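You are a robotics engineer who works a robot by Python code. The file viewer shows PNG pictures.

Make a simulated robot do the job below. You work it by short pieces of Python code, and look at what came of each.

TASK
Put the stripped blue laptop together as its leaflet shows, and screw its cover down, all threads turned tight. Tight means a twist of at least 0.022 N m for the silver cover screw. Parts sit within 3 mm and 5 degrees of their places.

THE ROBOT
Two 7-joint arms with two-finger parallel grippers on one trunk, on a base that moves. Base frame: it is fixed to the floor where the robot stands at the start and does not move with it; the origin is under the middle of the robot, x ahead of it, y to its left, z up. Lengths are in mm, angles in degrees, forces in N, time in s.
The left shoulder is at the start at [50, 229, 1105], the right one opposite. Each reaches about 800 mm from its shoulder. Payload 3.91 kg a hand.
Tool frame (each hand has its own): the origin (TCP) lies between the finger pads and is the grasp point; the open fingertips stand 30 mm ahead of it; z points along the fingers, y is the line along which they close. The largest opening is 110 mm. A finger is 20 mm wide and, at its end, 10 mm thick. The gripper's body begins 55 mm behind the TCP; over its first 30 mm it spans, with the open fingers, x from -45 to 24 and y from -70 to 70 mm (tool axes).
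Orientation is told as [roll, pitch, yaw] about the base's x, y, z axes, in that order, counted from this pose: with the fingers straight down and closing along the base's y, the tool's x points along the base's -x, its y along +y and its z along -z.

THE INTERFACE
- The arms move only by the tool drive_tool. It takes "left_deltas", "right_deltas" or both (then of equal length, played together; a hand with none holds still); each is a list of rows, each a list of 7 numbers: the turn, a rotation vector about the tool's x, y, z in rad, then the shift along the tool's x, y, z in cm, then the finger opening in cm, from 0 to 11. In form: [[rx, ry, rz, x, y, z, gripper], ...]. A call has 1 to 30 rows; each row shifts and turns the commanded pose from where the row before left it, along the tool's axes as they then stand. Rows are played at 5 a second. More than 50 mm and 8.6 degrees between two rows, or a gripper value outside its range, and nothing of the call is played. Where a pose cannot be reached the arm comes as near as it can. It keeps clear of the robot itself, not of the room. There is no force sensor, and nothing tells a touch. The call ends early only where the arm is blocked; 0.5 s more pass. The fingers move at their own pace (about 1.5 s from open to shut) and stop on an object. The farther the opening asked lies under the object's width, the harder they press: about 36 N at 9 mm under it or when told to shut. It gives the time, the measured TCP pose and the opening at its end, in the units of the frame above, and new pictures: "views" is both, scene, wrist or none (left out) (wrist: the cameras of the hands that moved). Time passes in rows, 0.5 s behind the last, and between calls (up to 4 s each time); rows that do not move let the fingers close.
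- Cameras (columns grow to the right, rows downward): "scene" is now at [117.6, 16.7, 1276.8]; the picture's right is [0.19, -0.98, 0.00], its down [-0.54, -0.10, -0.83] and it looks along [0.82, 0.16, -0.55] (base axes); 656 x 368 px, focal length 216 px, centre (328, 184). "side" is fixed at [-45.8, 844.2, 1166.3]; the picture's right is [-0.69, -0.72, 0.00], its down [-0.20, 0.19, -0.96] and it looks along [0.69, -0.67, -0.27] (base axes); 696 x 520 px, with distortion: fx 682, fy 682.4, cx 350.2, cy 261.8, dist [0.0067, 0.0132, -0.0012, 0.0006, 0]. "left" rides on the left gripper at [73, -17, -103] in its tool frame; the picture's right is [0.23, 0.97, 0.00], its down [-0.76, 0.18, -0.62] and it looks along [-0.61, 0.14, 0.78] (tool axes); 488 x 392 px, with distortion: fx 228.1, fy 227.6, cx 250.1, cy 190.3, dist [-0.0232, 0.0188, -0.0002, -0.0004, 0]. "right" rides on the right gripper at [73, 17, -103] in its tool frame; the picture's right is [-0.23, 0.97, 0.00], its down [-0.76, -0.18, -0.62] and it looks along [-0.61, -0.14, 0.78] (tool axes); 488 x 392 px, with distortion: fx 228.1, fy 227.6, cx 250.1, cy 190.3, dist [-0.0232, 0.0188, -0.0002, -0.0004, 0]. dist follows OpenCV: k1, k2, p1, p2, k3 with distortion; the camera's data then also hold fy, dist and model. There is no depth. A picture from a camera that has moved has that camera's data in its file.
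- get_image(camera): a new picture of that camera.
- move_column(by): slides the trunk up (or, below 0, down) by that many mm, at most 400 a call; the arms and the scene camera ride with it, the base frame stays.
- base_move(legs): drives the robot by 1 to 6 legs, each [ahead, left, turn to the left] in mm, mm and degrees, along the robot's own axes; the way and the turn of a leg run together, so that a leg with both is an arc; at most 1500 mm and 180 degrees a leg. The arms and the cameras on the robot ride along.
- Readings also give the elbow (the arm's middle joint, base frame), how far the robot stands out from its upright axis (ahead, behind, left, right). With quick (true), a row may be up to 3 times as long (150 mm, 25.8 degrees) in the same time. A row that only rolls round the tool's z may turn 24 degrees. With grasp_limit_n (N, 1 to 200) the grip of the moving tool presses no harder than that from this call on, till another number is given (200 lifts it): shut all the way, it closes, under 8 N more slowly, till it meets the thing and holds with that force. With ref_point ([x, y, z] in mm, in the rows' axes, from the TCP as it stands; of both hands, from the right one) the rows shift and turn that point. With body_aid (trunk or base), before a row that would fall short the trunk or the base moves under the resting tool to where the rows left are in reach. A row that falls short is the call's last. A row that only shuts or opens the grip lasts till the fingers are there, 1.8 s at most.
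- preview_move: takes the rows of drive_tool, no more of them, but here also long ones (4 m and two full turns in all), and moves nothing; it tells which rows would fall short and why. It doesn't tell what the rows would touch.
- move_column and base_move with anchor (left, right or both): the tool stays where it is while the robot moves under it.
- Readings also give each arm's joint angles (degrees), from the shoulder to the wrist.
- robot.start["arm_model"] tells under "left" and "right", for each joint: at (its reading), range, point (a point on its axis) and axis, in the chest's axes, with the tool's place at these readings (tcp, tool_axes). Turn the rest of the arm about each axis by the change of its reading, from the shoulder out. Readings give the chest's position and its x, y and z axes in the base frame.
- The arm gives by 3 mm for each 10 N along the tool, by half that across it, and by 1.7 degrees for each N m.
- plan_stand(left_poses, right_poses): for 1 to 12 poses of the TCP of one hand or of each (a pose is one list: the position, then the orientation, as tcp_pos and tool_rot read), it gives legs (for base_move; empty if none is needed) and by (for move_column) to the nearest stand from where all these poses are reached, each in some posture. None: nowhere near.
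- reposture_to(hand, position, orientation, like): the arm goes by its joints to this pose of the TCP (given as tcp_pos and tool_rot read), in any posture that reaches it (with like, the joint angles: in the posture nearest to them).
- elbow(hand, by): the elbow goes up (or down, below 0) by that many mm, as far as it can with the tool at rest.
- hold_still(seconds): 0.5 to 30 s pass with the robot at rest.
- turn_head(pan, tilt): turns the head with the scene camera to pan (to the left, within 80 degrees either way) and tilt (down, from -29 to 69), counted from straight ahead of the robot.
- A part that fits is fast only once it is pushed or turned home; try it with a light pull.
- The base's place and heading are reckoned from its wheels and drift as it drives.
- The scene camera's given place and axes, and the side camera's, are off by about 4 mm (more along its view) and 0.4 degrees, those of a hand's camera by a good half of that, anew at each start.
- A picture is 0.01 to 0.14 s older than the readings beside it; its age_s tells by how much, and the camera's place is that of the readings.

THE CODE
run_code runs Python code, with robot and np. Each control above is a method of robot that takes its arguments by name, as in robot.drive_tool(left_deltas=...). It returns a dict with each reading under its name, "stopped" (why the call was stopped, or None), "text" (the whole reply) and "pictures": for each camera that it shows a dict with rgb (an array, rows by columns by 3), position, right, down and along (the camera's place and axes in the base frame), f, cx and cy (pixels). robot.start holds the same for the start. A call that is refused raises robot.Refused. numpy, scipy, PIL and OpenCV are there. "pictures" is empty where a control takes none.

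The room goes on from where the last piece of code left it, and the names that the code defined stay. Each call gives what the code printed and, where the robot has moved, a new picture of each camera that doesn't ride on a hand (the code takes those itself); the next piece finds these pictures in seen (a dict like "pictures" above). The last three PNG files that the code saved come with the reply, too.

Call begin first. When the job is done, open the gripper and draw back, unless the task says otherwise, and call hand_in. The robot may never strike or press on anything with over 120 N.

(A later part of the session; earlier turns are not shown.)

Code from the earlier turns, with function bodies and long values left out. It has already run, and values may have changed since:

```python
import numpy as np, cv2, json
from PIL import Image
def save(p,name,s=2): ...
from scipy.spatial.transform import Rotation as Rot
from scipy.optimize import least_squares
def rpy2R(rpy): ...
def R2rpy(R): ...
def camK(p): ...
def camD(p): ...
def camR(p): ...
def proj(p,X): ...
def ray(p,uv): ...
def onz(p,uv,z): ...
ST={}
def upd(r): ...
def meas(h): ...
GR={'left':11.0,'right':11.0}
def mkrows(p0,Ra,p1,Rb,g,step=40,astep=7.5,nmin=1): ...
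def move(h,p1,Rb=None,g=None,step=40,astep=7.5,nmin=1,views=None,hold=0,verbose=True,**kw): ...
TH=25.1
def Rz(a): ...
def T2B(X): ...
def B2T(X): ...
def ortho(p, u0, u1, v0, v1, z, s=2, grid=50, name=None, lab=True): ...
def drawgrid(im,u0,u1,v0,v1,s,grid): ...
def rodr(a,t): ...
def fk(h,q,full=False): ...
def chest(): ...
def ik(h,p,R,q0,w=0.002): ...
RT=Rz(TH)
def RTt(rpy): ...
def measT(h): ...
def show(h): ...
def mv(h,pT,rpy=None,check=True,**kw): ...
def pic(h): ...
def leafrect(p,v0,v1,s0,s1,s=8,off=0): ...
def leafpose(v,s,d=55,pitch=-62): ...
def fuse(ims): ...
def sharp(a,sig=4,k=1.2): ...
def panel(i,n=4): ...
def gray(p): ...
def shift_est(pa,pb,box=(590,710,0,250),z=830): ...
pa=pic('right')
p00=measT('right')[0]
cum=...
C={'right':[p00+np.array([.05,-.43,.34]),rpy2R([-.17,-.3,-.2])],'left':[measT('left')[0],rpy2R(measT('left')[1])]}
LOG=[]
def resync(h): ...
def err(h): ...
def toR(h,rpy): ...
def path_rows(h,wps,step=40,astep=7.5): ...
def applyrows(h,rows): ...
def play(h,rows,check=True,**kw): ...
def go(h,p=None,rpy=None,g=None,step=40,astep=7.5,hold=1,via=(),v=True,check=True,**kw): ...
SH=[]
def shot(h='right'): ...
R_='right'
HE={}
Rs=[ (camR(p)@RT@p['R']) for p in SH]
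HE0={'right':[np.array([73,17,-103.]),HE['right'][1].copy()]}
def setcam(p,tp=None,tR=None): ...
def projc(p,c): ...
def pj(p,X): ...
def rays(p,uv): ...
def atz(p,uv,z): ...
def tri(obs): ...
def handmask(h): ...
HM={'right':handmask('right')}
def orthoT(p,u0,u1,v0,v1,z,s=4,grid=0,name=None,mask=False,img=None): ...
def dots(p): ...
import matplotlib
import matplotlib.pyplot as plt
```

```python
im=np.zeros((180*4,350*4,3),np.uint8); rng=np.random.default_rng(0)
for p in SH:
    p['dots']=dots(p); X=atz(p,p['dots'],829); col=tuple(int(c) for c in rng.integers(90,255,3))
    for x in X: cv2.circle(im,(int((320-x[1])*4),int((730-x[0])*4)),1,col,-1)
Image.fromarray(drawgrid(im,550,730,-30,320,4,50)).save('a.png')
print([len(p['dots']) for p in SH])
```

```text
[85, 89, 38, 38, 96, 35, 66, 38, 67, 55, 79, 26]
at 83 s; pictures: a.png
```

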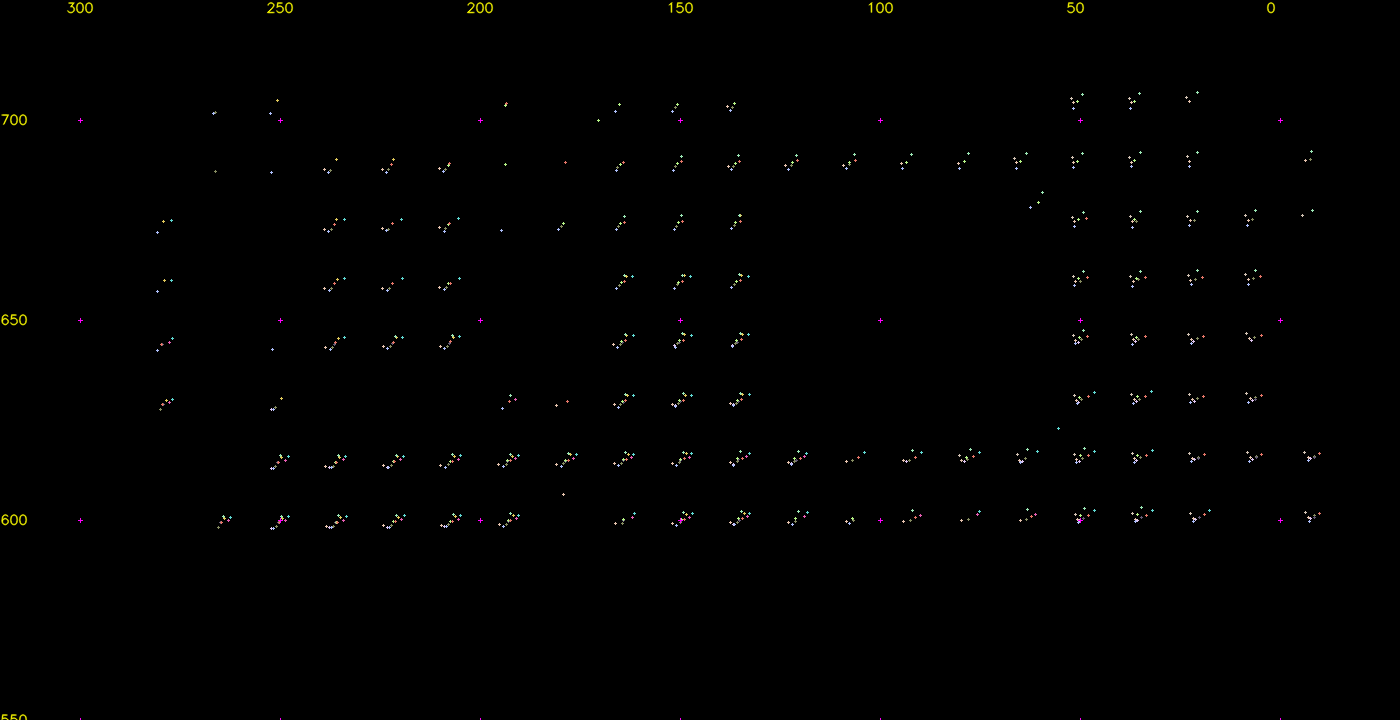

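```python
for pp,rp in [([600,140,900],[0,0,-180]),([600,140,930],[0,-25,-180]),([620,140,930],[20,0,-160]),([630,140,930],[-20,0,-135]),([650,100,900],[0,0,-90]),([650,160,930],[0,-20,-90]),([650,100,930],[25,10,-90]),([650,120,930],[-20,20,-70]),
              ([680,140,900],[0,0,-30]),([660,140,930],[0,-25,0]),([660,140,930],[20,10,0]),([650,140,930],[-20,10,0]),([640,140,1020],[0,20,0]),([650,100,890],[0,10,20])]:
    try: go(R_,pp,rp,hold=2,v=False); shot()
    except RuntimeError as e: print(pp,rp,str(e)[:100])
for p in SH: setcam(p); p['dots']=dots(p)
G=np.array([600.3,149.5,829,0.0,14.8,14.3])
def gridpt(G,ij):
    a=np.radians(G[3]); x=ij[:,0]*G[4]; y=ij[:,1]*G[5]
    return np.c_[G[0]+x*np.cos(a)-y*np.sin(a),G[1]+x*np.sin(a)+y*np.cos(a),np.full(len(ij),G[2])]
def assoc(p,G,tol=3.5):
    X=atz(p,p['dots'],G[2]); a=np.radians(G[3]); d=X[:,:2]-G[:2]
    ij=np.round(np.c_[(d[:,0]*np.cos(a)+d[:,1]*np.sin(a))/G[4],(-d[:,0]*np.sin(a)+d[:,1]*np.cos(a))/G[5]])
    ok=(np.linalg.norm(gridpt(G,ij)-X,axis=1)<tol)&(ij[:,0]>=0)&(ij[:,0]<=7)&(ij[:,1]>=-11)&(ij[:,1]<=10)
    return ij[ok],p['dots'][ok]
def calib(shots,h,G,intr=True):
    obs=[assoc(p,G,4.5) for p in shots]; t0,Rc0=HE0[h]
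    def unpack(x):
        return x[:6],t0+x[6:9],Rot.from_rotvec(np.radians(x[9:12])).as_matrix()@Rc0,x[12:17]
    def f(x,ret=False):
        Gx,t,Rc,K=unpack(x); res=[x[6:9]/3,x[9:12]/.4,K/np.array([1,1,1,1,.005])/(1 if intr else 1e-3)]; out=[]
        for k,(p,(ij,uv)) in enumerate(zip(shots,obs)):
            d=x[17+6*k:23+6*k]; tp=.6*p['cp']+.4*p['tcp']+d[:3]; tR=Rot.from_rotvec(np.radians(d[3:])).as_matrix()@p['R']
            q={'f':228.1+K[0],'fy':227.6+K[1],'cx':250.1+K[2],'cy':190.3+K[3],'dist':np.array([-0.0232+K[4],0.0188,-0.0002,-0.0004,0])}
            e=(projc(q,(gridpt(Gx,ij)-(tp+tR@t))@(Rc@tR.T).T)-uv)
            res+=[d[:3]/.45,d[3:]/.06,(e/.15).ravel()]; out.append((tp,tR,e))
        return out if ret else np.concatenate(res)
    s=least_squares(f,np.r_[G,np.zeros(11+6*len(shots))],loss='soft_l1',f_scale=2,x_scale='jac')
    cov=np.linalg.inv(s.jac.T@s.jac); print('x',s.x[:17],'\nsd',np.sqrt(np.diag(cov))[:17])
    return unpack(s.x),f(s.x,True)
(Gn,t,Rc,K),out=calib(SH,'right',G)
for p,(tp,tR,e) in zip(SH,out): print(p['id'],len(e),np.sqrt((e**2).mean()).round(2),'vs cmd',tp-p['cp'],'vs read',tp-p['tcp'],np.degrees(Rot.from_matrix(tR@p['R'].T).as_rotvec()))
```

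```text
x [599.85 148.98 829.41   0.23  14.68  14.24  -0.69  -1.91   2.67   0.2   -0.01  -0.3   -0.3   -0.18  -0.41  -0.63  -0.  ] 
sd [0.12 0.11 0.43 0.05 0.02 0.02 0.17 0.14 0.46 0.03 0.03 0.04 0.17 0.14 0.05 0.2  0.  ]
0 81 0.08 vs cmd [-1.76 -0.09 -0.81] vs read [ 0.24 -0.56 -0.61] [-0.02  0.   -0.06]
1 89 0.08 vs cmd [-0.84 -0.53  0.03] vs read [-0.06 -0.34 -0.07] [-0.02  0.   -0.12]
2 38 0.07 vs cmd [-0.49 -0.4   0.28] vs read [-0.75  1.29 -0.22] [-0.05  0.03  0.17]
3 35 0.08 vs cmd [ 0.08  0.74 -0.56] vs read [ 0.33  0.6  -0.26] [-0.04  0.02 -0.06]
4 96 0.29 vs cmd [0.94 0.01 0.19] vs read [ 0.43  0.08 -0.81] [ 0.01 -0.04 -0.01]
5 35 0.06 vs cmd [-0.46 -0.16  0.21] vs read [ 0.39 -0.93  0.51] [-0.   -0.01 -0.04]
6 64 0.06 vs cmd [0.58 0.32 0.95] vs read [0.45 0.11 0.45] [-0.02 -0.02 -0.  ]
7 38 0.07 vs cmd [ 0.16  0.13 -1.08] vs read [ 1.29  0.28 -0.58] [ 0.14 -0.01 -0.15]
8 66 0.08 vs cmd [-0.53 -0.23 -0.3 ] vs read [ 0.61  0.29 -0.2 ] [ 0.03  0.02 -0.01]
9 54 0.09 vs cmd [-0.71 -0.19 -0.2 ] vs read [-0.25  0.07  0.2 ] [ 0.06 -0.03  0.04]
10 79 0.08 vs cmd [ 0.28 -0.07 -0.63] vs read [-0.35  0.73  0.37] [-0.05 -0.02  0.01]
11 26 0.09 vs cmd [0.58 0.93 0.2 ] vs read [ 1.03 -0.84 -0.3 ] [ 0.03 -0.03 -0.01]
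12 70 1.01 vs cmd [-0.64 -0.71 -1.  ] vs read [ 0.54 -1.15 -0.3 ] [-0.01 -0.01  0.04]
13 31 0.1 vs cmd [ 0.53 -0.03 -0.3 ] vs read [-0.16  0.73  1.1 ] [ 0.01 -0.04 -0.03]
14 96 0.62 vs cmd [-0.05 -0.22 -0.25] vs read [-0.79  1.1  -0.25] [ 0.02 -0.04  0.08]
15 61 0.07 vs cmd [-0.37 -0.65  0.85] vs read [-0.47  0.75  0.95] [-0.13 -0.01 -0.02]
16 61 0.08 vs cmd [-0.26 -0.76  0.24] vs read [-0.97  0.33 -0.46] [-0.12  0.01  0.06]
17 71 0.09 vs cmd [-0.1  -0.24  0.18] vs read [ 0.3   0.04 -0.72] [-0.05 -0.04  0.03]
18 74 0.07 vs cmd [ 0.54 -0.36  0.13] vs read [0.6  0.26 0.03] [-0.08 -0.05  0.02]
19 59 0.08 vs cmd [-0.6   0.27  0.56] vs read [ 0.09  0.28 -0.74] [0.03 0.01 0.05]
20 71 0.09 vs cmd [-0.67  0.3   0.59] vs read [0.27 0.67 0.39] [-0.01 -0.01  0.02]
21 72 0.09 vs cmd [-0.82 -0.18 -0.16] vs read [0.57 1.88 0.54] [0.01 0.02 0.16]
22 90 0.07 vs cmd [0.13 0.22 0.6 ] vs read [ 0.12 -0.71 -0.4 ] [ 0.02 -0.04 -0.06]
23 91 0.38 vs cmd [0.57 0.07 0.41] vs read [-0.03  0.36  0.51] [-0.06  0.03  0.  ]
24 68 0.09 vs cmd [ 1.31 -1.43  0.04] vs read [-0.57  0.74  0.24] [-0.03 -0.04 -0.03]
25 66 0.08 vs cmd [ 0.39 -1.15  0.14] vs read [ 0.53 -0.13  0.04] [-0.01 -0.02 -0.  ]
at 106 s; pictures: scene, side
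```

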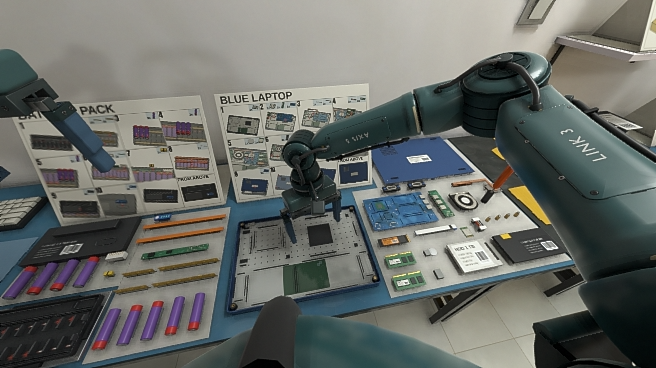

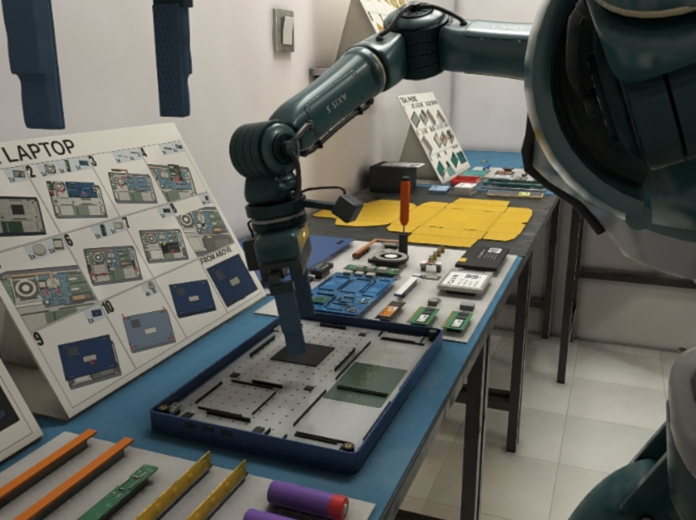

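```python
dA=0.23; Q=Rz(-dA); TH=TH+dA; RT=Rz(TH)
for h in C: C[h]=[Q@C[h][0],Q@C[h][1]]
for p in SH:
    for k in('tcp','R','cp','cR'): p[k]=Q@p[k]
    p['cx']=249.6;p['cy']=189.8
def pic(h):
    p=robot.get_image(camera=h)['pictures'][h]; p['cx']-=.5; p['cy']-=.5; return p
G=np.r_[Q@Gn[:3],0,Gn[4:]]; HE['right']=[t,Rc]
for p,(tp,tR,e) in zip(SH,out): setcam(p,Q@tp,Q@tR)
def calib(shots,h,G,tol=.8,fixG=False):
    obs=[assoc(p,G,tol) for p in shots]; t0,Rc0=HE0[h]
    def unpack(x): return x[:6],t0+x[6:9],Rot.from_rotvec(np.radians(x[9:12])).as_matrix()@Rc0
    def f(x,ret=False):
        Gx,t,Rc=unpack(x); res=[x[6:9]/3,x[9:12]/.4,(Gx-G)*(100 if fixG else .001)]; out=[]
        for k,(p,(ij,uv)) in enumerate(zip(shots,obs)):
            d=x[12+6*k:18+6*k]; tp=.6*p['cp']+.4*p['tcp']+d[:3]; tR=Rot.from_rotvec(np.radians(d[3:])).as_matrix()@p['R']
            e=(projc(p,(gridpt(Gx,ij)-(tp+tR@t))@(Rc@tR.T).T)-uv)
            res+=[d[:3]/.45,d[3:]/.06,(e/.12).ravel()]; out.append((tp,tR,e))
        return out if ret else np.concatenate(res)
    s=least_squares(f,np.r_[G,np.zeros(6+6*len(shots))],loss='soft_l1',f_scale=2,x_scale='jac')
    cov=np.linalg.inv(s.jac.T@s.jac); print('x',np.round(s.x[:12],3).tolist(),'\nsd',np.sqrt(np.diag(cov))[:12])
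    return unpack(s.x),f(s.x,True)
(G,t,Rc),out=calib(SH,'right',G); HE['right']=[t,Rc]
for p,(tp,tR,e) in zip(SH,out): setcam(p,tp,tR)
print([np.sqrt((o[2]**2).mean()).round(2).item() for o in out])
def mosaic(shots,u0,u1,v0,v1,z,s=4,grid=0,name=None,med=True,gain=1):
    ims=[]
    for p in shots:
        im,m=orthoT(p,u0,u1,v0,v1,z,s,mask=True); im=im.astype(np.float32); im[~m]=np.nan; ims.append(im)
    import warnings
    with warnings.catch_warnings():
        warnings.simplefilter('ignore'); a=np.nanmedian(ims,0) if med else np.nanmean(ims,0)
    a=np.clip(np.nan_to_num(a)*gain,0,255).astype(np.uint8)
    if grid: a=drawgrid(a,u0,u1,v0,v1,s,grid)
    if name: Image.fromarray(a).save(name)
    return a
mosaic(SH,490,730,-30,320,833,4,20,'a.png',gain=1.3);
go(R_,[640,60,960],[0,10,0])
```

```text
x [600.46, 146.569, 829.452, 0.002, 14.681, 14.234, -0.631, -1.969, 2.399, 0.203, -0.009, -0.295] 
sd [0.12 0.11 0.42 0.05 0.02 0.02 0.15 0.13 0.4  0.02 0.03 0.04]
[0.08, 0.08, 0.08, 0.08, 0.08, 0.06, 0.06, 0.06, 0.07, 0.09, 0.08, 0.09, 0.1, 0.1, 0.07, 0.07, 0.07, 0.09, 0.07, 0.08, 0.09, 0.09, 0.07, 0.08, 0.08, 0.08]
r cmd [640.  60. 960.] [ 0. 10.  0.] err [-0.3  0.3  0. ] [ 0.1   0.1  -0.25] open 109.9 J [ 106   24 -114  100  -68   75 -112] t 107.0
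at 107 s; pictures: scene, side, a.png
```

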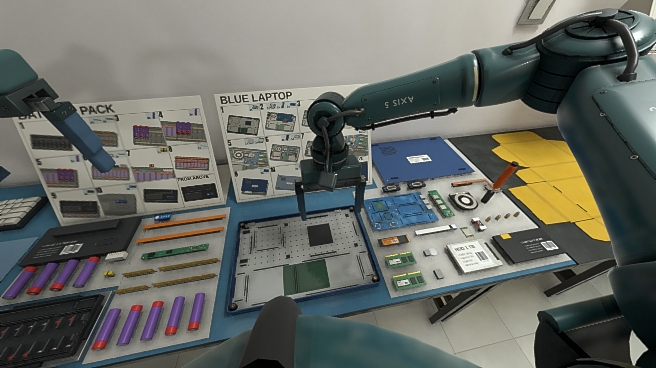

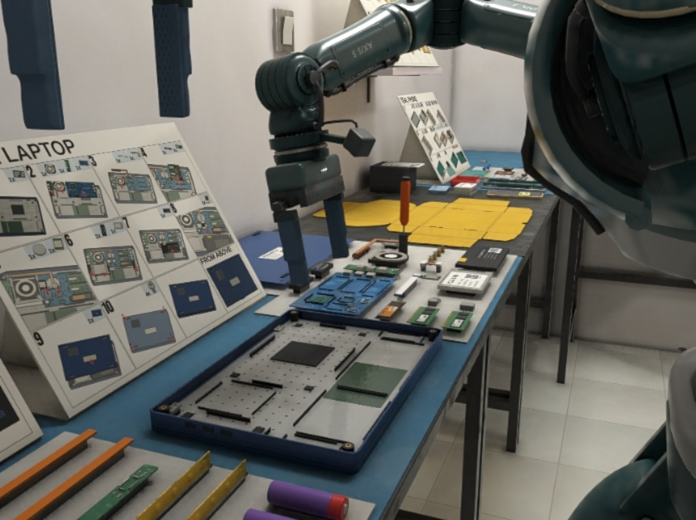

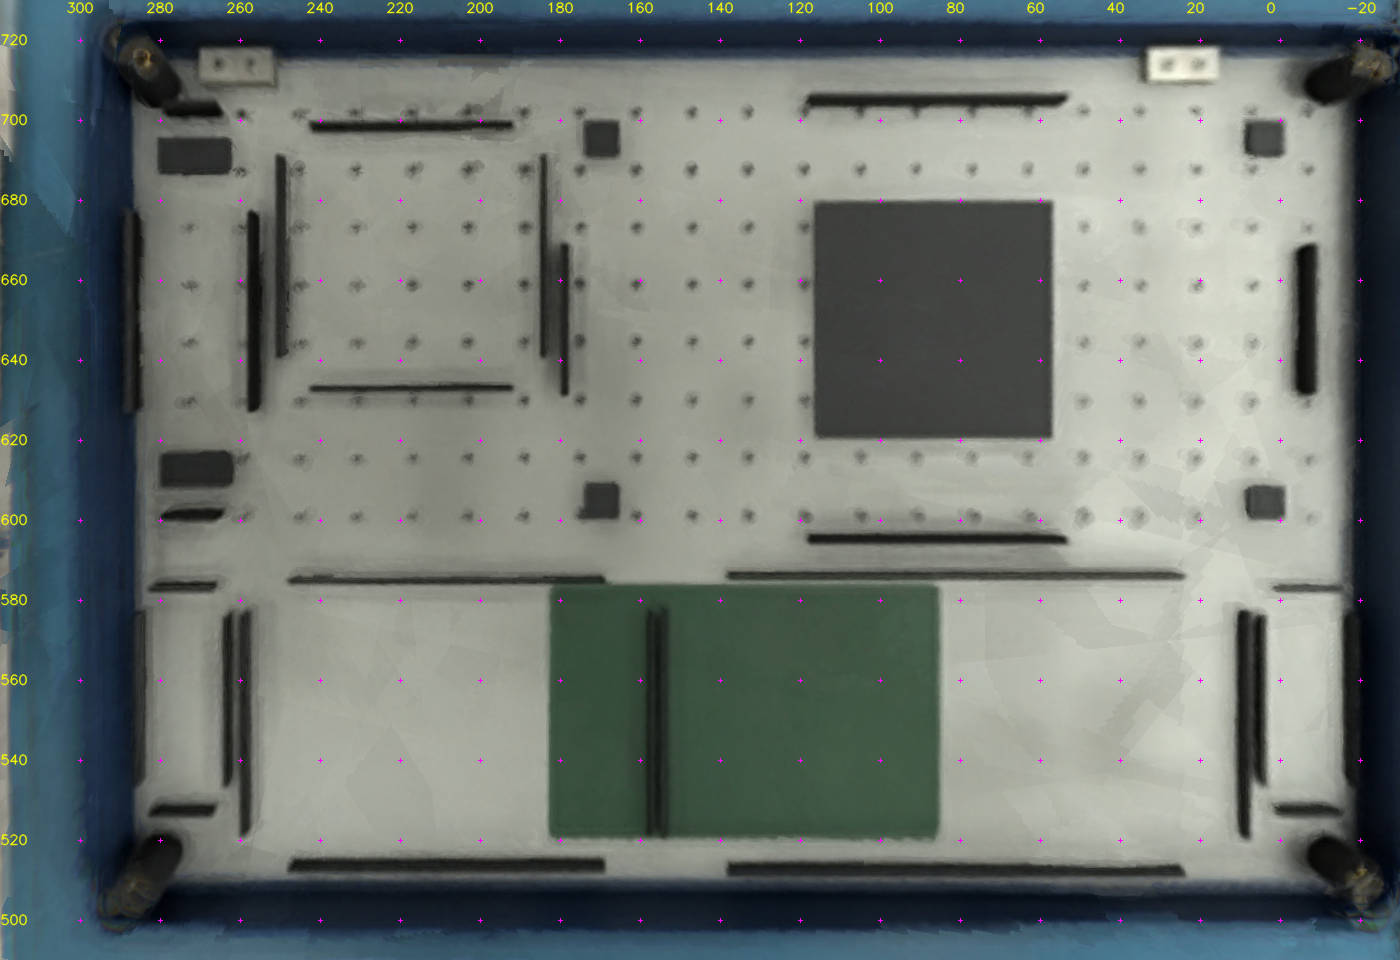

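```python
NCH=len(SH)
DRV=np.array([668.,-413.]); DRV_IN=True
def drvclear(p,R):
    pts=(np.c_[np.tile(DRV,(16,1)),np.linspace(830,975,16)]-p)@R
    best=1e9
    for lo,hi in [((-12,-72,-55),(12,72,30)),((-48,-80,-190),(40,80,-55)),((30,-12,-150),(105,45,-80))]:
        d=np.linalg.norm(np.maximum(0,np.maximum(np.array(lo)-pts,pts-np.array(hi))),axis=1).min()-8; best=min(best,d)
    return best
_play=play
def play(h,rows,check=True,drv=True,**kw):
    if DRV_IN and drv:
        p,R=C[h]
        for r in rows:
            for k in range(3):
                p=p+R@np.array(r[3:6])*10/3
                if drvclear(p,R)<6: raise RuntimeError('driver too near at %s'%p)
            R=R@Rot.from_rotvec(r[:3]).as_matrix()
    return _play(h,rows,check,**kw)
for pp,rp in [([680,-100,930],[0,10,0]),([720,-180,930],[0,10,-20]),([780,-200,930],[0,0,-20]),([700,-280,930],[0,10,-30]),([620,-200,930],[0,15,-20]),([580,-100,930],[0,20,0]),([570,-220,930],[0,20,-20]),
              ([560,-330,930],[0,20,-45]),([540,-420,930],[0,10,-60]),([560,-300,930],[0,10,-90]),([600,-200,930],[0,10,-90]),([690,-280,930],[0,0,-90]),([690,-150,930],[0,10,-90]),([560,-120,930],[0,15,-90])]:
    try: go(R_,pp,rp,hold=2,v=False); setcam(shot())
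    except RuntimeError as e: print(pp,rp,str(e)[:150])
mosaic(SH[NCH:],460,800,-500,-20,840,3,20,'a.png',gain=1.2);
```

```text
at 125 s; pictures: scene, side, a.png
```

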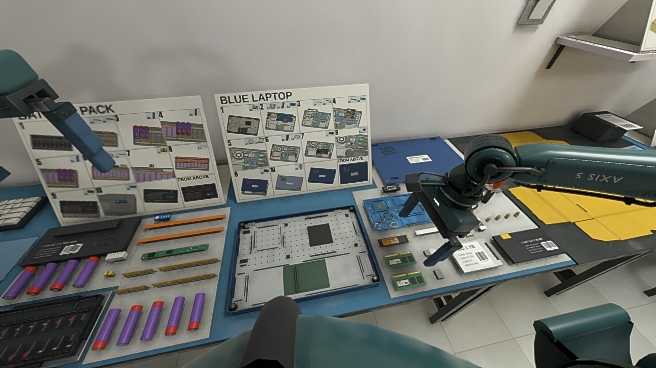

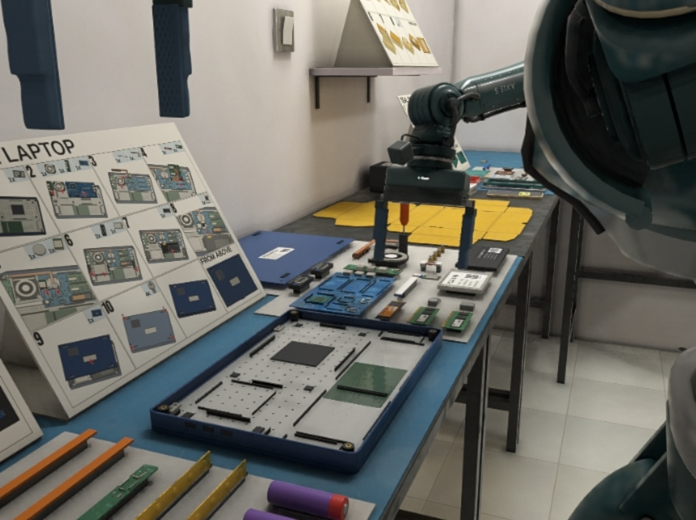

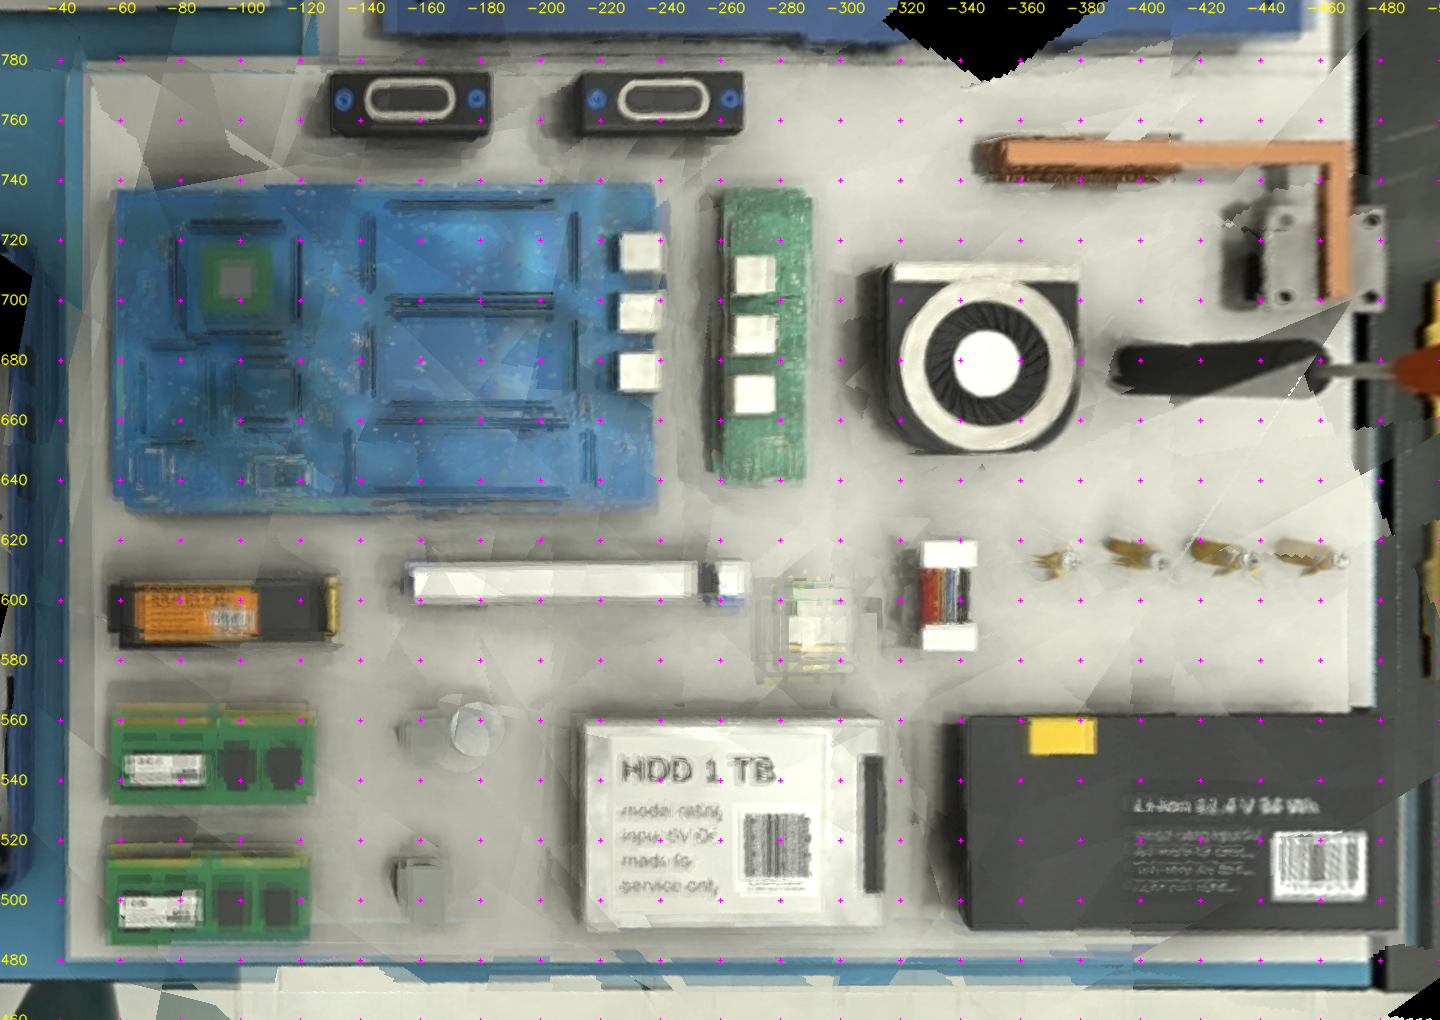

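```python
def top(p,s=3,rows=260,gain=1.15):
    a=np.clip(p['rgb'][:rows][::-1,::-1].astype(np.float32)*gain,0,255).astype(np.uint8)
    return np.array(Image.fromarray(a).resize((int(a.shape[1]*s),int(a.shape[0]*s)),Image.LANCZOS))
def sv(a,name): Image.fromarray(a).save(name)
sv(np.vstack([top(SH[NCH+5]),top(SH[NCH+10])]),'a.png')
sv(np.vstack([top(SH[NCH+9]),top(SH[NCH+11])]),'b.png')
sv(np.vstack([top(SH[NCH+2]),top(SH[NCH+12])]),'c.png')
```

```text
at 125 s; pictures: a.png, b.png, c.png
```

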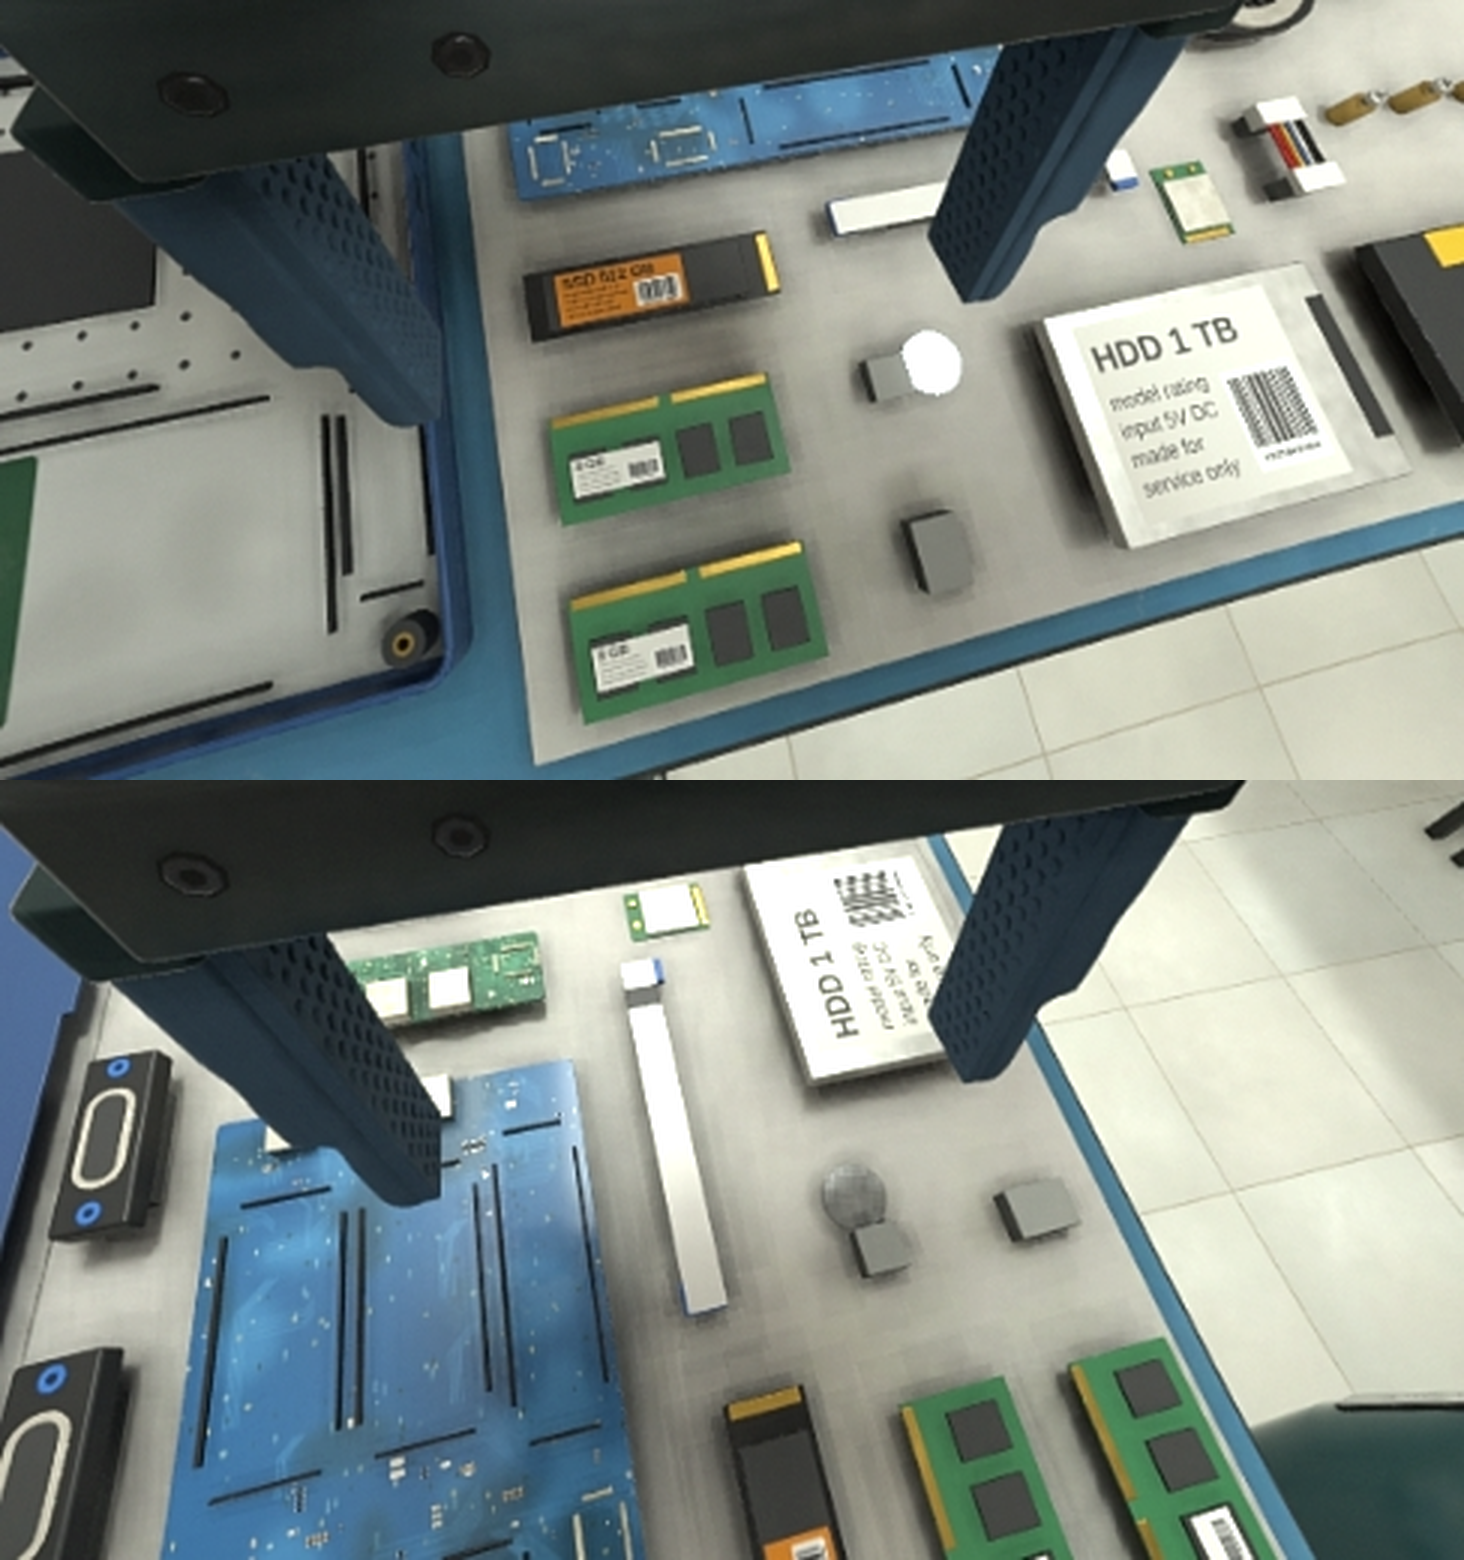

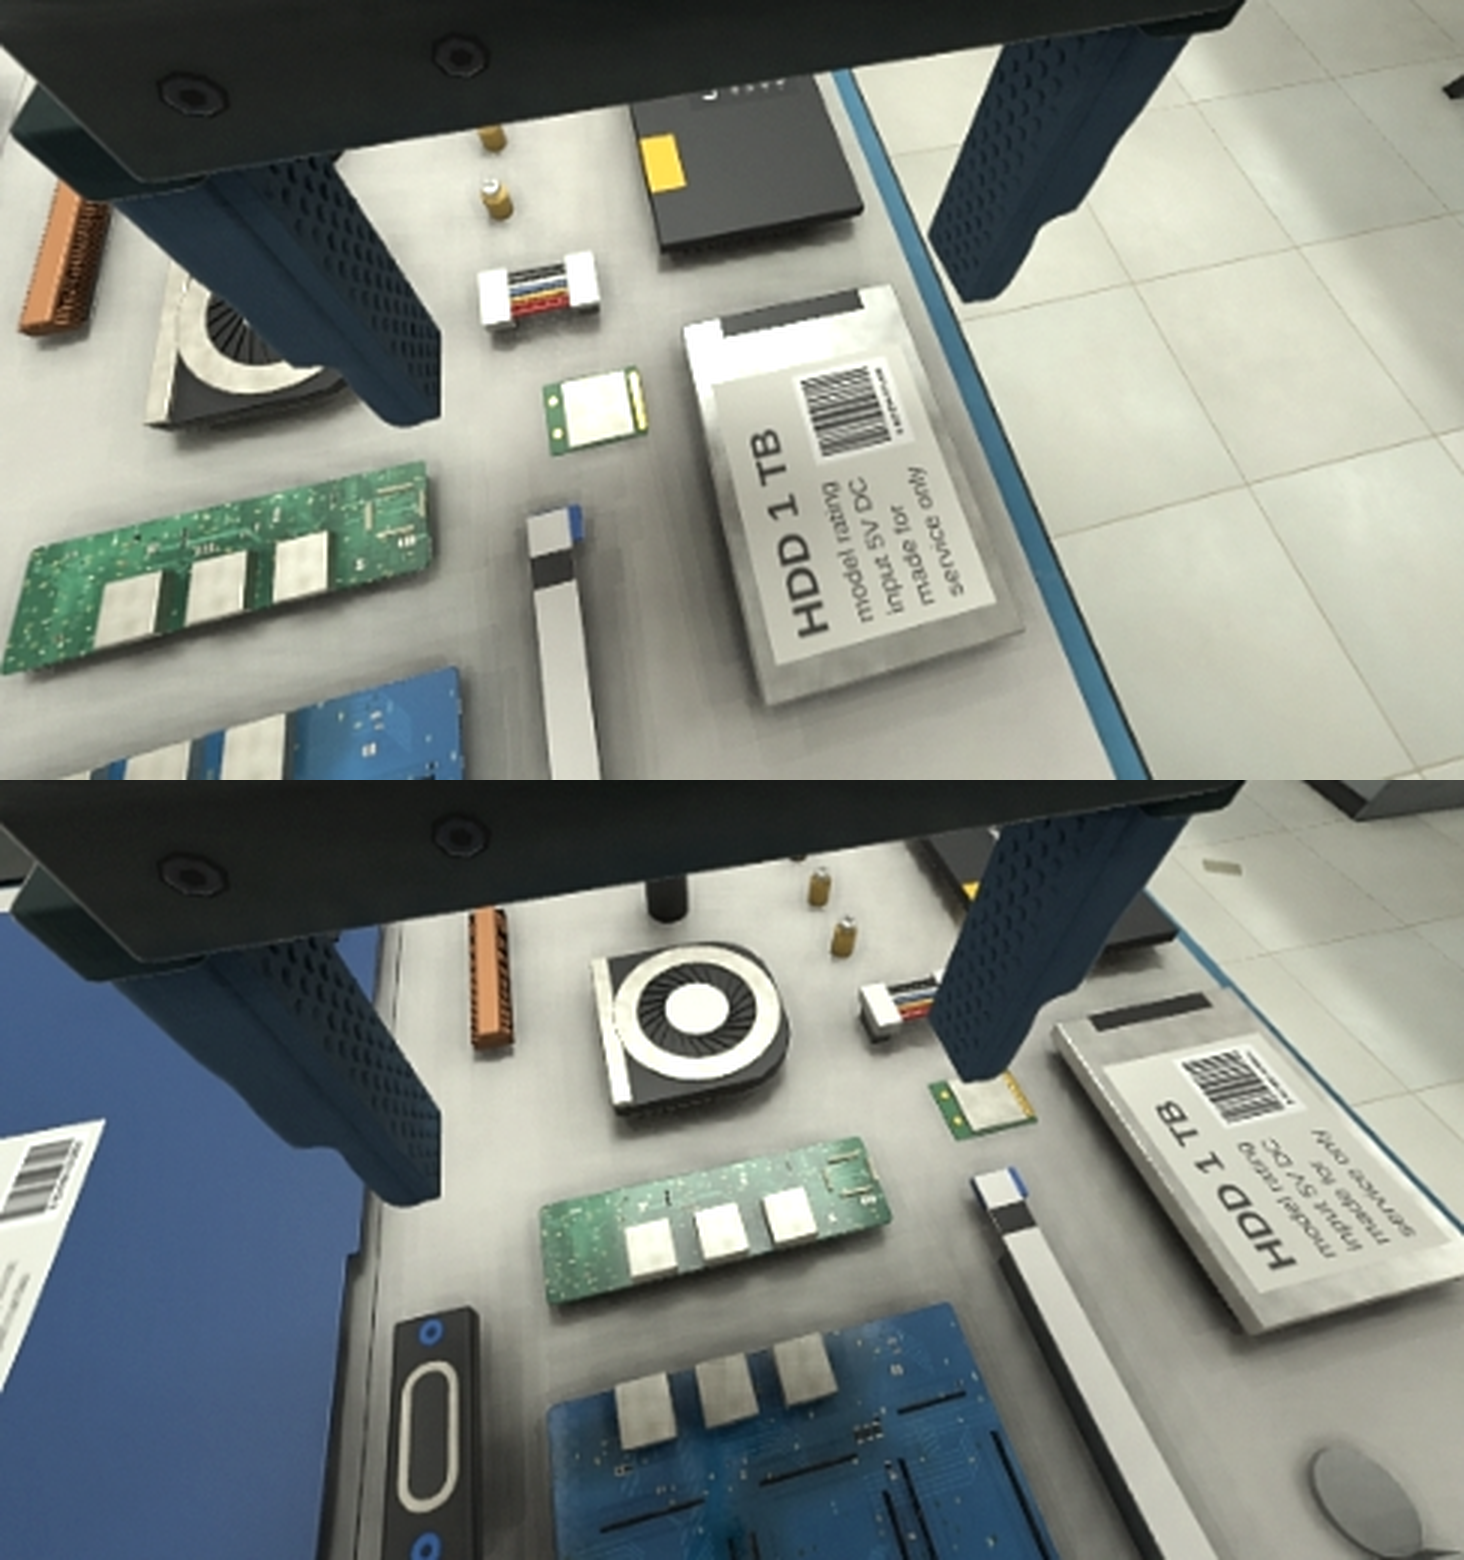

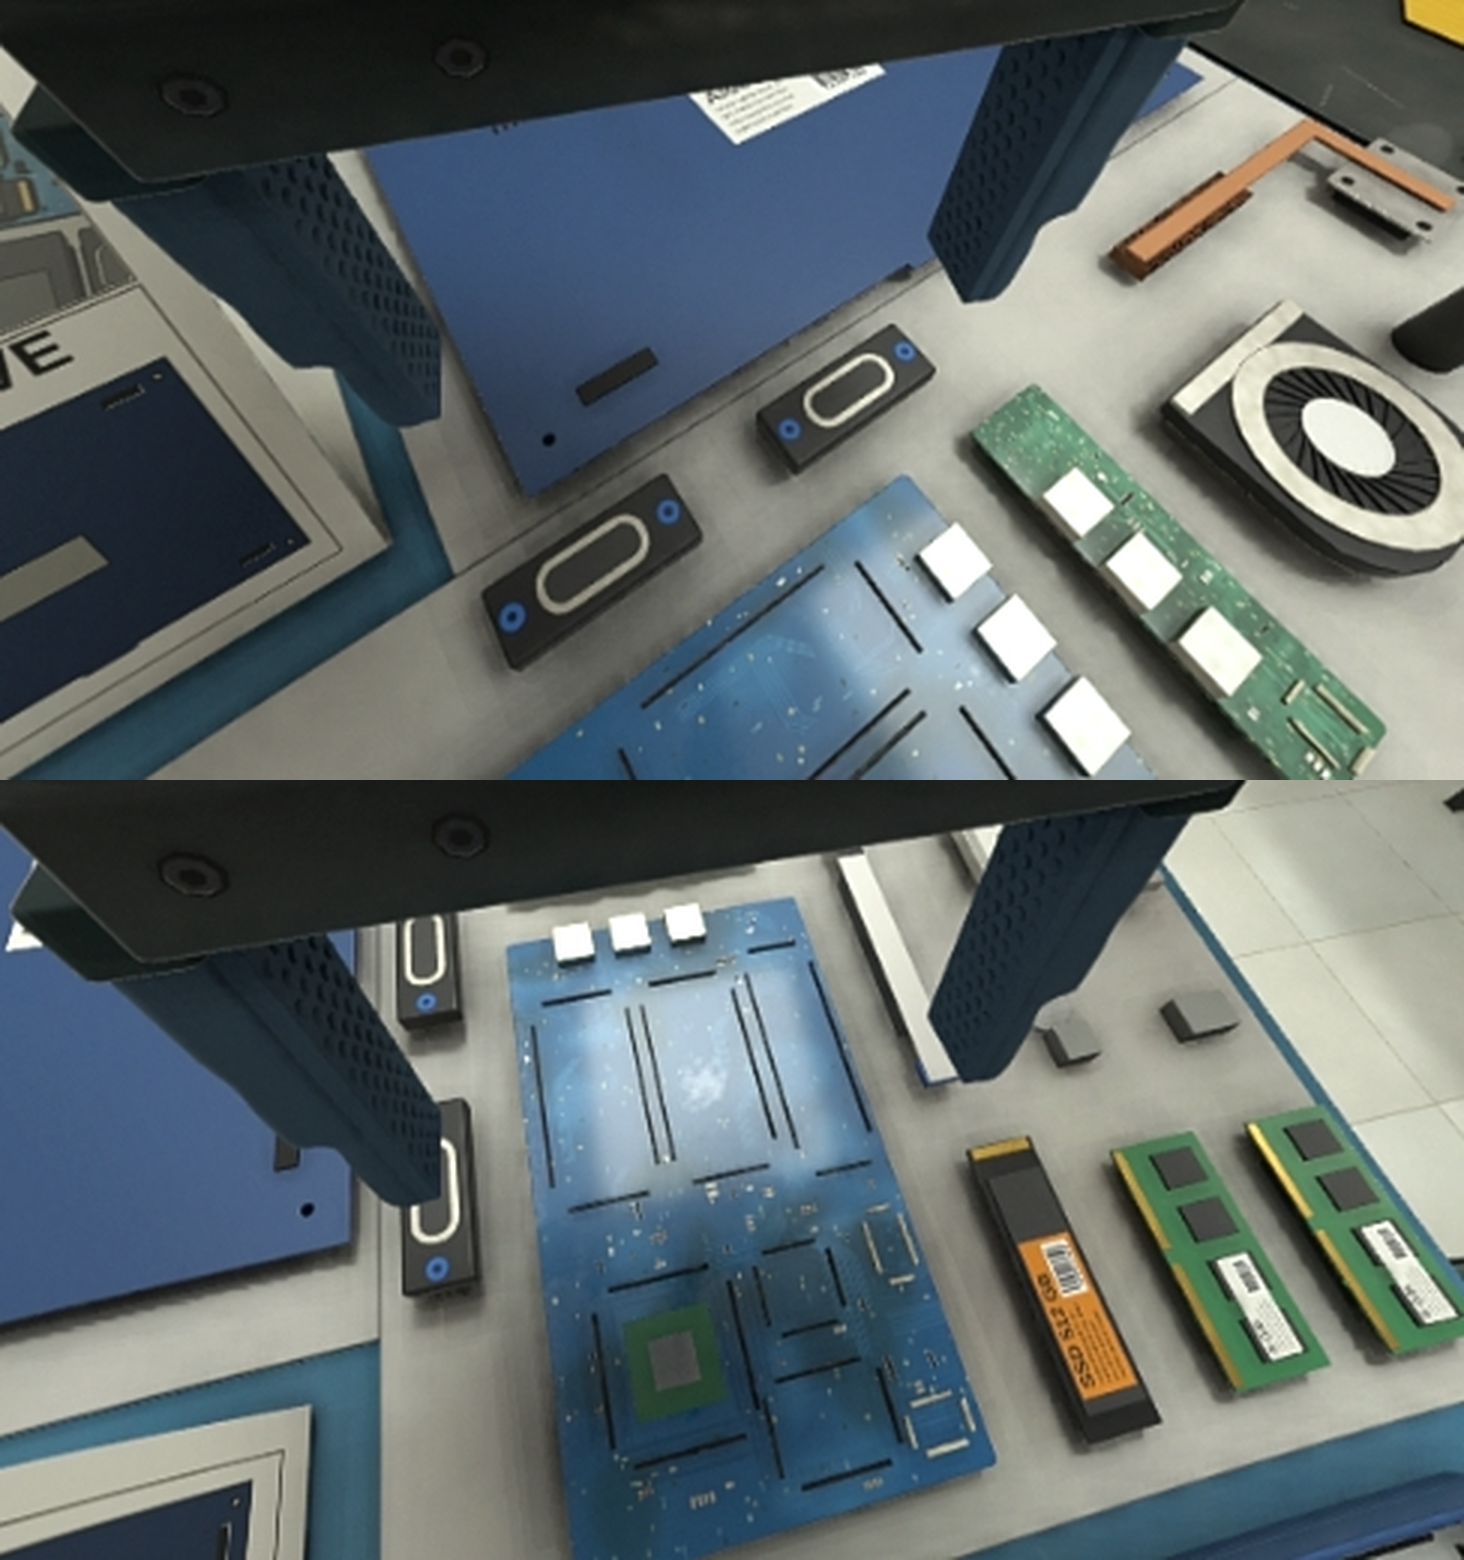

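```python
import time
from scipy.sparse import lil_matrix
def G1(p):
    if 'g' not in p: p['g']=gray(p)
    return p['g']
def M1(p):
    if 'm1' not in p: p['m1']=cv2.erode(p.get('mask',HM.get(p.get('h'),np.full(p['rgb'].shape[:2],255,np.uint8))),np.ones((3,3),np.uint8),borderValue=0)
    return p['m1']
PS=3.0
def patch(p,X,n,Rw=None):
    a=(np.arange(n)-(n-1)/2)/PS; uu,vv=np.meshgrid(a,a,indexing='ij')
    D=np.stack([uu.ravel(),vv.ravel(),np.zeros(n*n)],1)
    if Rw is not None: D=D@Rw.T
    c=(X+D-p['pos'])@p['Rc'].T
    if (c[:,2]<5).any() or (np.hypot(c[:,0],c[:,1])>1.5*c[:,2]).any(): return None
    uv=projc(p,c).astype(np.float32); mx,my=uv[:,0].reshape(n,n),uv[:,1].reshape(n,n)
    if cv2.remap(M1(p),mx,my,cv2.INTER_NEAREST).min()==0: return None
    return cv2.remap(G1(p),mx,my,cv2.INTER_CUBIC)
def match(p,X,T,sr=2.0,Rw=None,thr=.75):
    k=int(np.ceil(sr*PS)); A=patch(p,X,T.shape[0]+2*k,Rw)
    if A is None: return None
    c=cv2.matchTemplate(A,T,cv2.TM_CCOEFF_NORMED); i,j=np.unravel_index(c.argmax(),c.shape)
    if c[i,j]<thr or i in(0,2*k) or j in(0,2*k): return None
    g=np.array([c[i+1,j]-c[i-1,j],c[i,j+1]-c[i,j-1]])/2
    hxy=(c[i+1,j+1]-c[i+1,j-1]-c[i-1,j+1]+c[i-1,j-1])/4
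    Hh=np.array([[c[i+1,j]-2*c[i,j]+c[i-1,j],hxy],[hxy,c[i,j+1]-2*c[i,j]+c[i,j-1]]])
    if np.linalg.eigvalsh(Hh).max()>-0.006: return None
    o=-np.linalg.solve(Hh,g)
    if np.abs(o).max()>1: return None
    d=np.r_[(np.array([i,j])-k+o)/PS,0]
    if Rw is not None: d=Rw@d
    return pj(p,X+d)[0],c[i,j]
def sweep(shots,u0,u1,v0,v1,zs,s=2,win=13):
    best=None
    for z in zs:
        S=0;N=0;Ns=[];Ms=[]
        for p in shots:
            im,m=orthoT(p,u0,u1,v0,v1,z,s,mask=True,img=G1(p))
            m=cv2.erode(m.astype(np.uint8),np.ones((win,win),np.uint8)).astype(np.float32)
            mu=cv2.blur(im,(win,win)); sd=np.sqrt(np.maximum(cv2.blur(im*im,(win,win))-mu*mu,0)+16)
            nn=(im-mu)/sd*m; S=S+nn; N=N+m; Ns.append(nn*nn)
        sc=cv2.blur((S*S-sum(Ns))/np.maximum(N*(N-1),2),(win,win))
        if best is None: best=sc.copy(); Z=np.full(sc.shape,z,np.float32)
        else: w=sc>best; best[w]=sc[w]; Z[w]=z
    return Z,best
def seeds(shots,box,zs,s=2,minsc=.3,md=9):
    u0,u1,v0,v1=box; Z,sc=sweep(shots,*box,zs,s); L=[]
    acc=np.zeros(Z.shape,np.float32);n=np.zeros(Z.shape,np.float32)
    for z in zs:
        w=Z==z
        for p in shots:
            im,m=orthoT(p,*box,z,s,mask=True,img=G1(p)); acc+=im*(m&w); n+=m&w
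    comp=acc/np.maximum(n,1)
    pts=cv2.goodFeaturesToTrack(np.log(comp+30),1500,.004,md,mask=((sc>minsc)&(n>=3)).astype(np.uint8),blockSize=7).reshape(-1,2)
    return [np.array([u1-(y+.5)/s,v1-(x+.5)/s,Z[int(y),int(x)]]) for x,y in pts],Z,sc
def track(shots,X,n=23,sr=1.7):
    cand=[(np.linalg.norm(p['pos']-X)**2/(p['pos'][2]-X[2]),k) for k,p in enumerate(shots)]
    for _,k in sorted(cand):
        T=patch(shots[k],X,n)
        if T is not None: break
    else: return None
    if T.std()<4: return None
    ob={}
    for j,p in enumerate(shots):
        m=match(p,X,T,sr)
        if m is not None: ob[j]=m[0]
    return (T,ob) if len(ob)>=3 else None
def bundle(shots,Xs,fixed=(),sr=1.7):
    tr=[(X,track(shots,X,sr=sr)) for X in Xs]; tr=[(X,t) for X,t in tr if t]
    Xs=np.array([X for X,t in tr]); oi=[];oj=[];ouv=[]
    for i,(X,(T,ob)) in enumerate(tr):
        for j,uv in ob.items(): oi.append(i);oj.append(j);ouv.append(uv)
    oi=np.array(oi);oj=np.array(oj);ouv=np.array(ouv); ns=len(shots)
    pri=[(p['tp'],p['tR']) if k in fixed else (.6*p['cp']+.4*p['tcp'],p['R']) for k,p in enumerate(shots)]
    sg=np.array([[.03]*3+[.01]*3 if k in fixed else [.45]*3+[.06]*3 for k in range(ns)])
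    def f(x):
        D=x[:6*ns].reshape(ns,6); P=x[6*ns:].reshape(-1,3); e=np.zeros((len(oi),2))
        for k,p in enumerate(shots):
            setcam(p,pri[k][0]+D[k,:3],Rot.from_rotvec(np.radians(D[k,3:])).as_matrix()@pri[k][1]); w=oj==k
            if w.any(): e[w]=pj(p,P[oi[w]])-ouv[w]
        return np.r_[(D/sg).ravel(),e.ravel()/.25]
    x=np.r_[np.zeros(6*ns),Xs.ravel()]; nr=6*ns+2*len(oi)
    import scipy.sparse as sp, scipy.sparse.linalg as spl
    for it in range(8):
        r0=f(x); rows=[];cols=[];vals=[]
        for a in range(6):
            d=np.zeros_like(x); d[a:6*ns:6]=1e-3; dr=(f(x+d)-r0)/1e-3
            rows+=[np.arange(a,6*ns,6),6*ns+np.arange(2*len(oi))]; cols+=[np.arange(a,6*ns,6),np.repeat(6*oj+a,2)]; vals+=[dr[a:6*ns:6],dr[6*ns:]]
        for a in range(3):
            d=np.zeros_like(x); d[6*ns+a::3]=1e-3; dr=(f(x+d)-r0)/1e-3
            rows+=[6*ns+np.arange(2*len(oi))]; cols+=[np.repeat(6*ns+3*oi+a,2)]; vals+=[dr[6*ns:]]
        J=sp.csr_matrix((np.concatenate(vals),(np.concatenate(rows),np.concatenate(cols))),shape=(nr,len(x)))
        en=np.repeat(np.linalg.norm(r0[6*ns:].reshape(-1,2),axis=1),2); w=np.r_[np.ones(6*ns),1/(1+(en/(6 if it<2 else 2))**2)]
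        JW=J.T@sp.diags(w); x=x-spl.spsolve((JW@J+1e-3*sp.eye(len(x))).tocsc(),JW@r0)
    e=np.linalg.norm(f(x)[6*ns:].reshape(-1,2),axis=1)*.25; P=x[6*ns:].reshape(-1,3)
    good=[i for i in range(len(P)) if (e[oi==i]<.5).sum()>=3 and np.mean(e[oi==i]<.5)>.6]
    print('pts',len(P),'good',len(good),'med err',np.median(e).round(2),'per shot',[int((oj==k).sum()) for k in range(ns)])
    return P[good]
t0=time.time()
MS=SH[NCH:]+[SH[0],SH[3],SH[5],SH[10]]; fx=list(range(len(MS)-4,len(MS)))
box=(470,800,-490,120)
Xs,Z,sc=seeds(MS,box,np.arange(825,850,1.0))
Xs=bundle(MS,Xs,fx); Xs=bundle(MS,Xs,fx,1.2); print(time.time()-t0)
for p in MS[:-4]: print(p['tp']-p['cp'],p['tp']-p['tcp'])
a=mosaic(MS,470,800,-490,-20,836,3,0)
for X in Xs:
    if X[1]<-20:
        c=(int((-20-X[1])*3),int((800-X[0])*3)); cv2.circle(a,c,2,(255,0,0),-1); cv2.putText(a,'%.1f'%(X[2]-800),c,0,.33,(255,0,255),1,cv2.LINE_AA)
sv(a,'a.png')
```

```text
code18:39: RuntimeWarning: overflow encountered in cast
  c=(X-p['pos'])@p['Rc'].T; uv=projc(p,c).astype(np.float32); uv[(c[:,2]<1)|(np.hypot(c[:,0],c[:,1])>1.6*c[:,2])]=-100
pts 199 good 192 med err 0.1 per shot [82, 62, 29, 44, 54, 48, 40, 36, 4, 19, 38, 30, 75, 17, 117, 71, 85, 72]
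pts 191 good 190 med err 0.09 per shot [89, 60, 27, 44, 55, 68, 44, 34, 4, 18, 44, 40, 79, 49, 120, 74, 86, 73]
134.58831810951233
[-1.   -1.56  1.42] [0.14 0.6  0.72]
[-0.52 -0.72  0.42] [ 0.04  0.94 -0.78]
[ 0.89 -0.38 -0.3 ] [0.01 0.63 0.1 ]
[-0.62 -0.41  0.32] [-0.57  1.34  0.52]
[-1.28  0.13  2.49] [ 0.52 -0.41  1.49]
[ 0.61 -1.23 -0.27] [0.84 0.61 0.93]
[ 1.04 -0.1   0.5 ] [ 0.07  0.6  -0.5 ]
[-0.55  1.14  1.44] [-0.2  -0.78 -0.86]
[-1.13  0.41 -1.2 ] [-1.28  0.16  0.8 ]
[-1.61  1.41 -0.02] [ 0.42 -0.18  0.08]
[ 0.52  0.54 -1.02] [-0.29  0.51  0.88]
[ 0.22  0.43 -0.75] [-0.85  0.85  0.85]
[ 0.99 -0.36  0.34] [-0.19  0.34 -0.66]
[ 0.88  1.55 -1.04] [ 0.58  1.38 -0.44]
at 125 s; pictures: a.png
```

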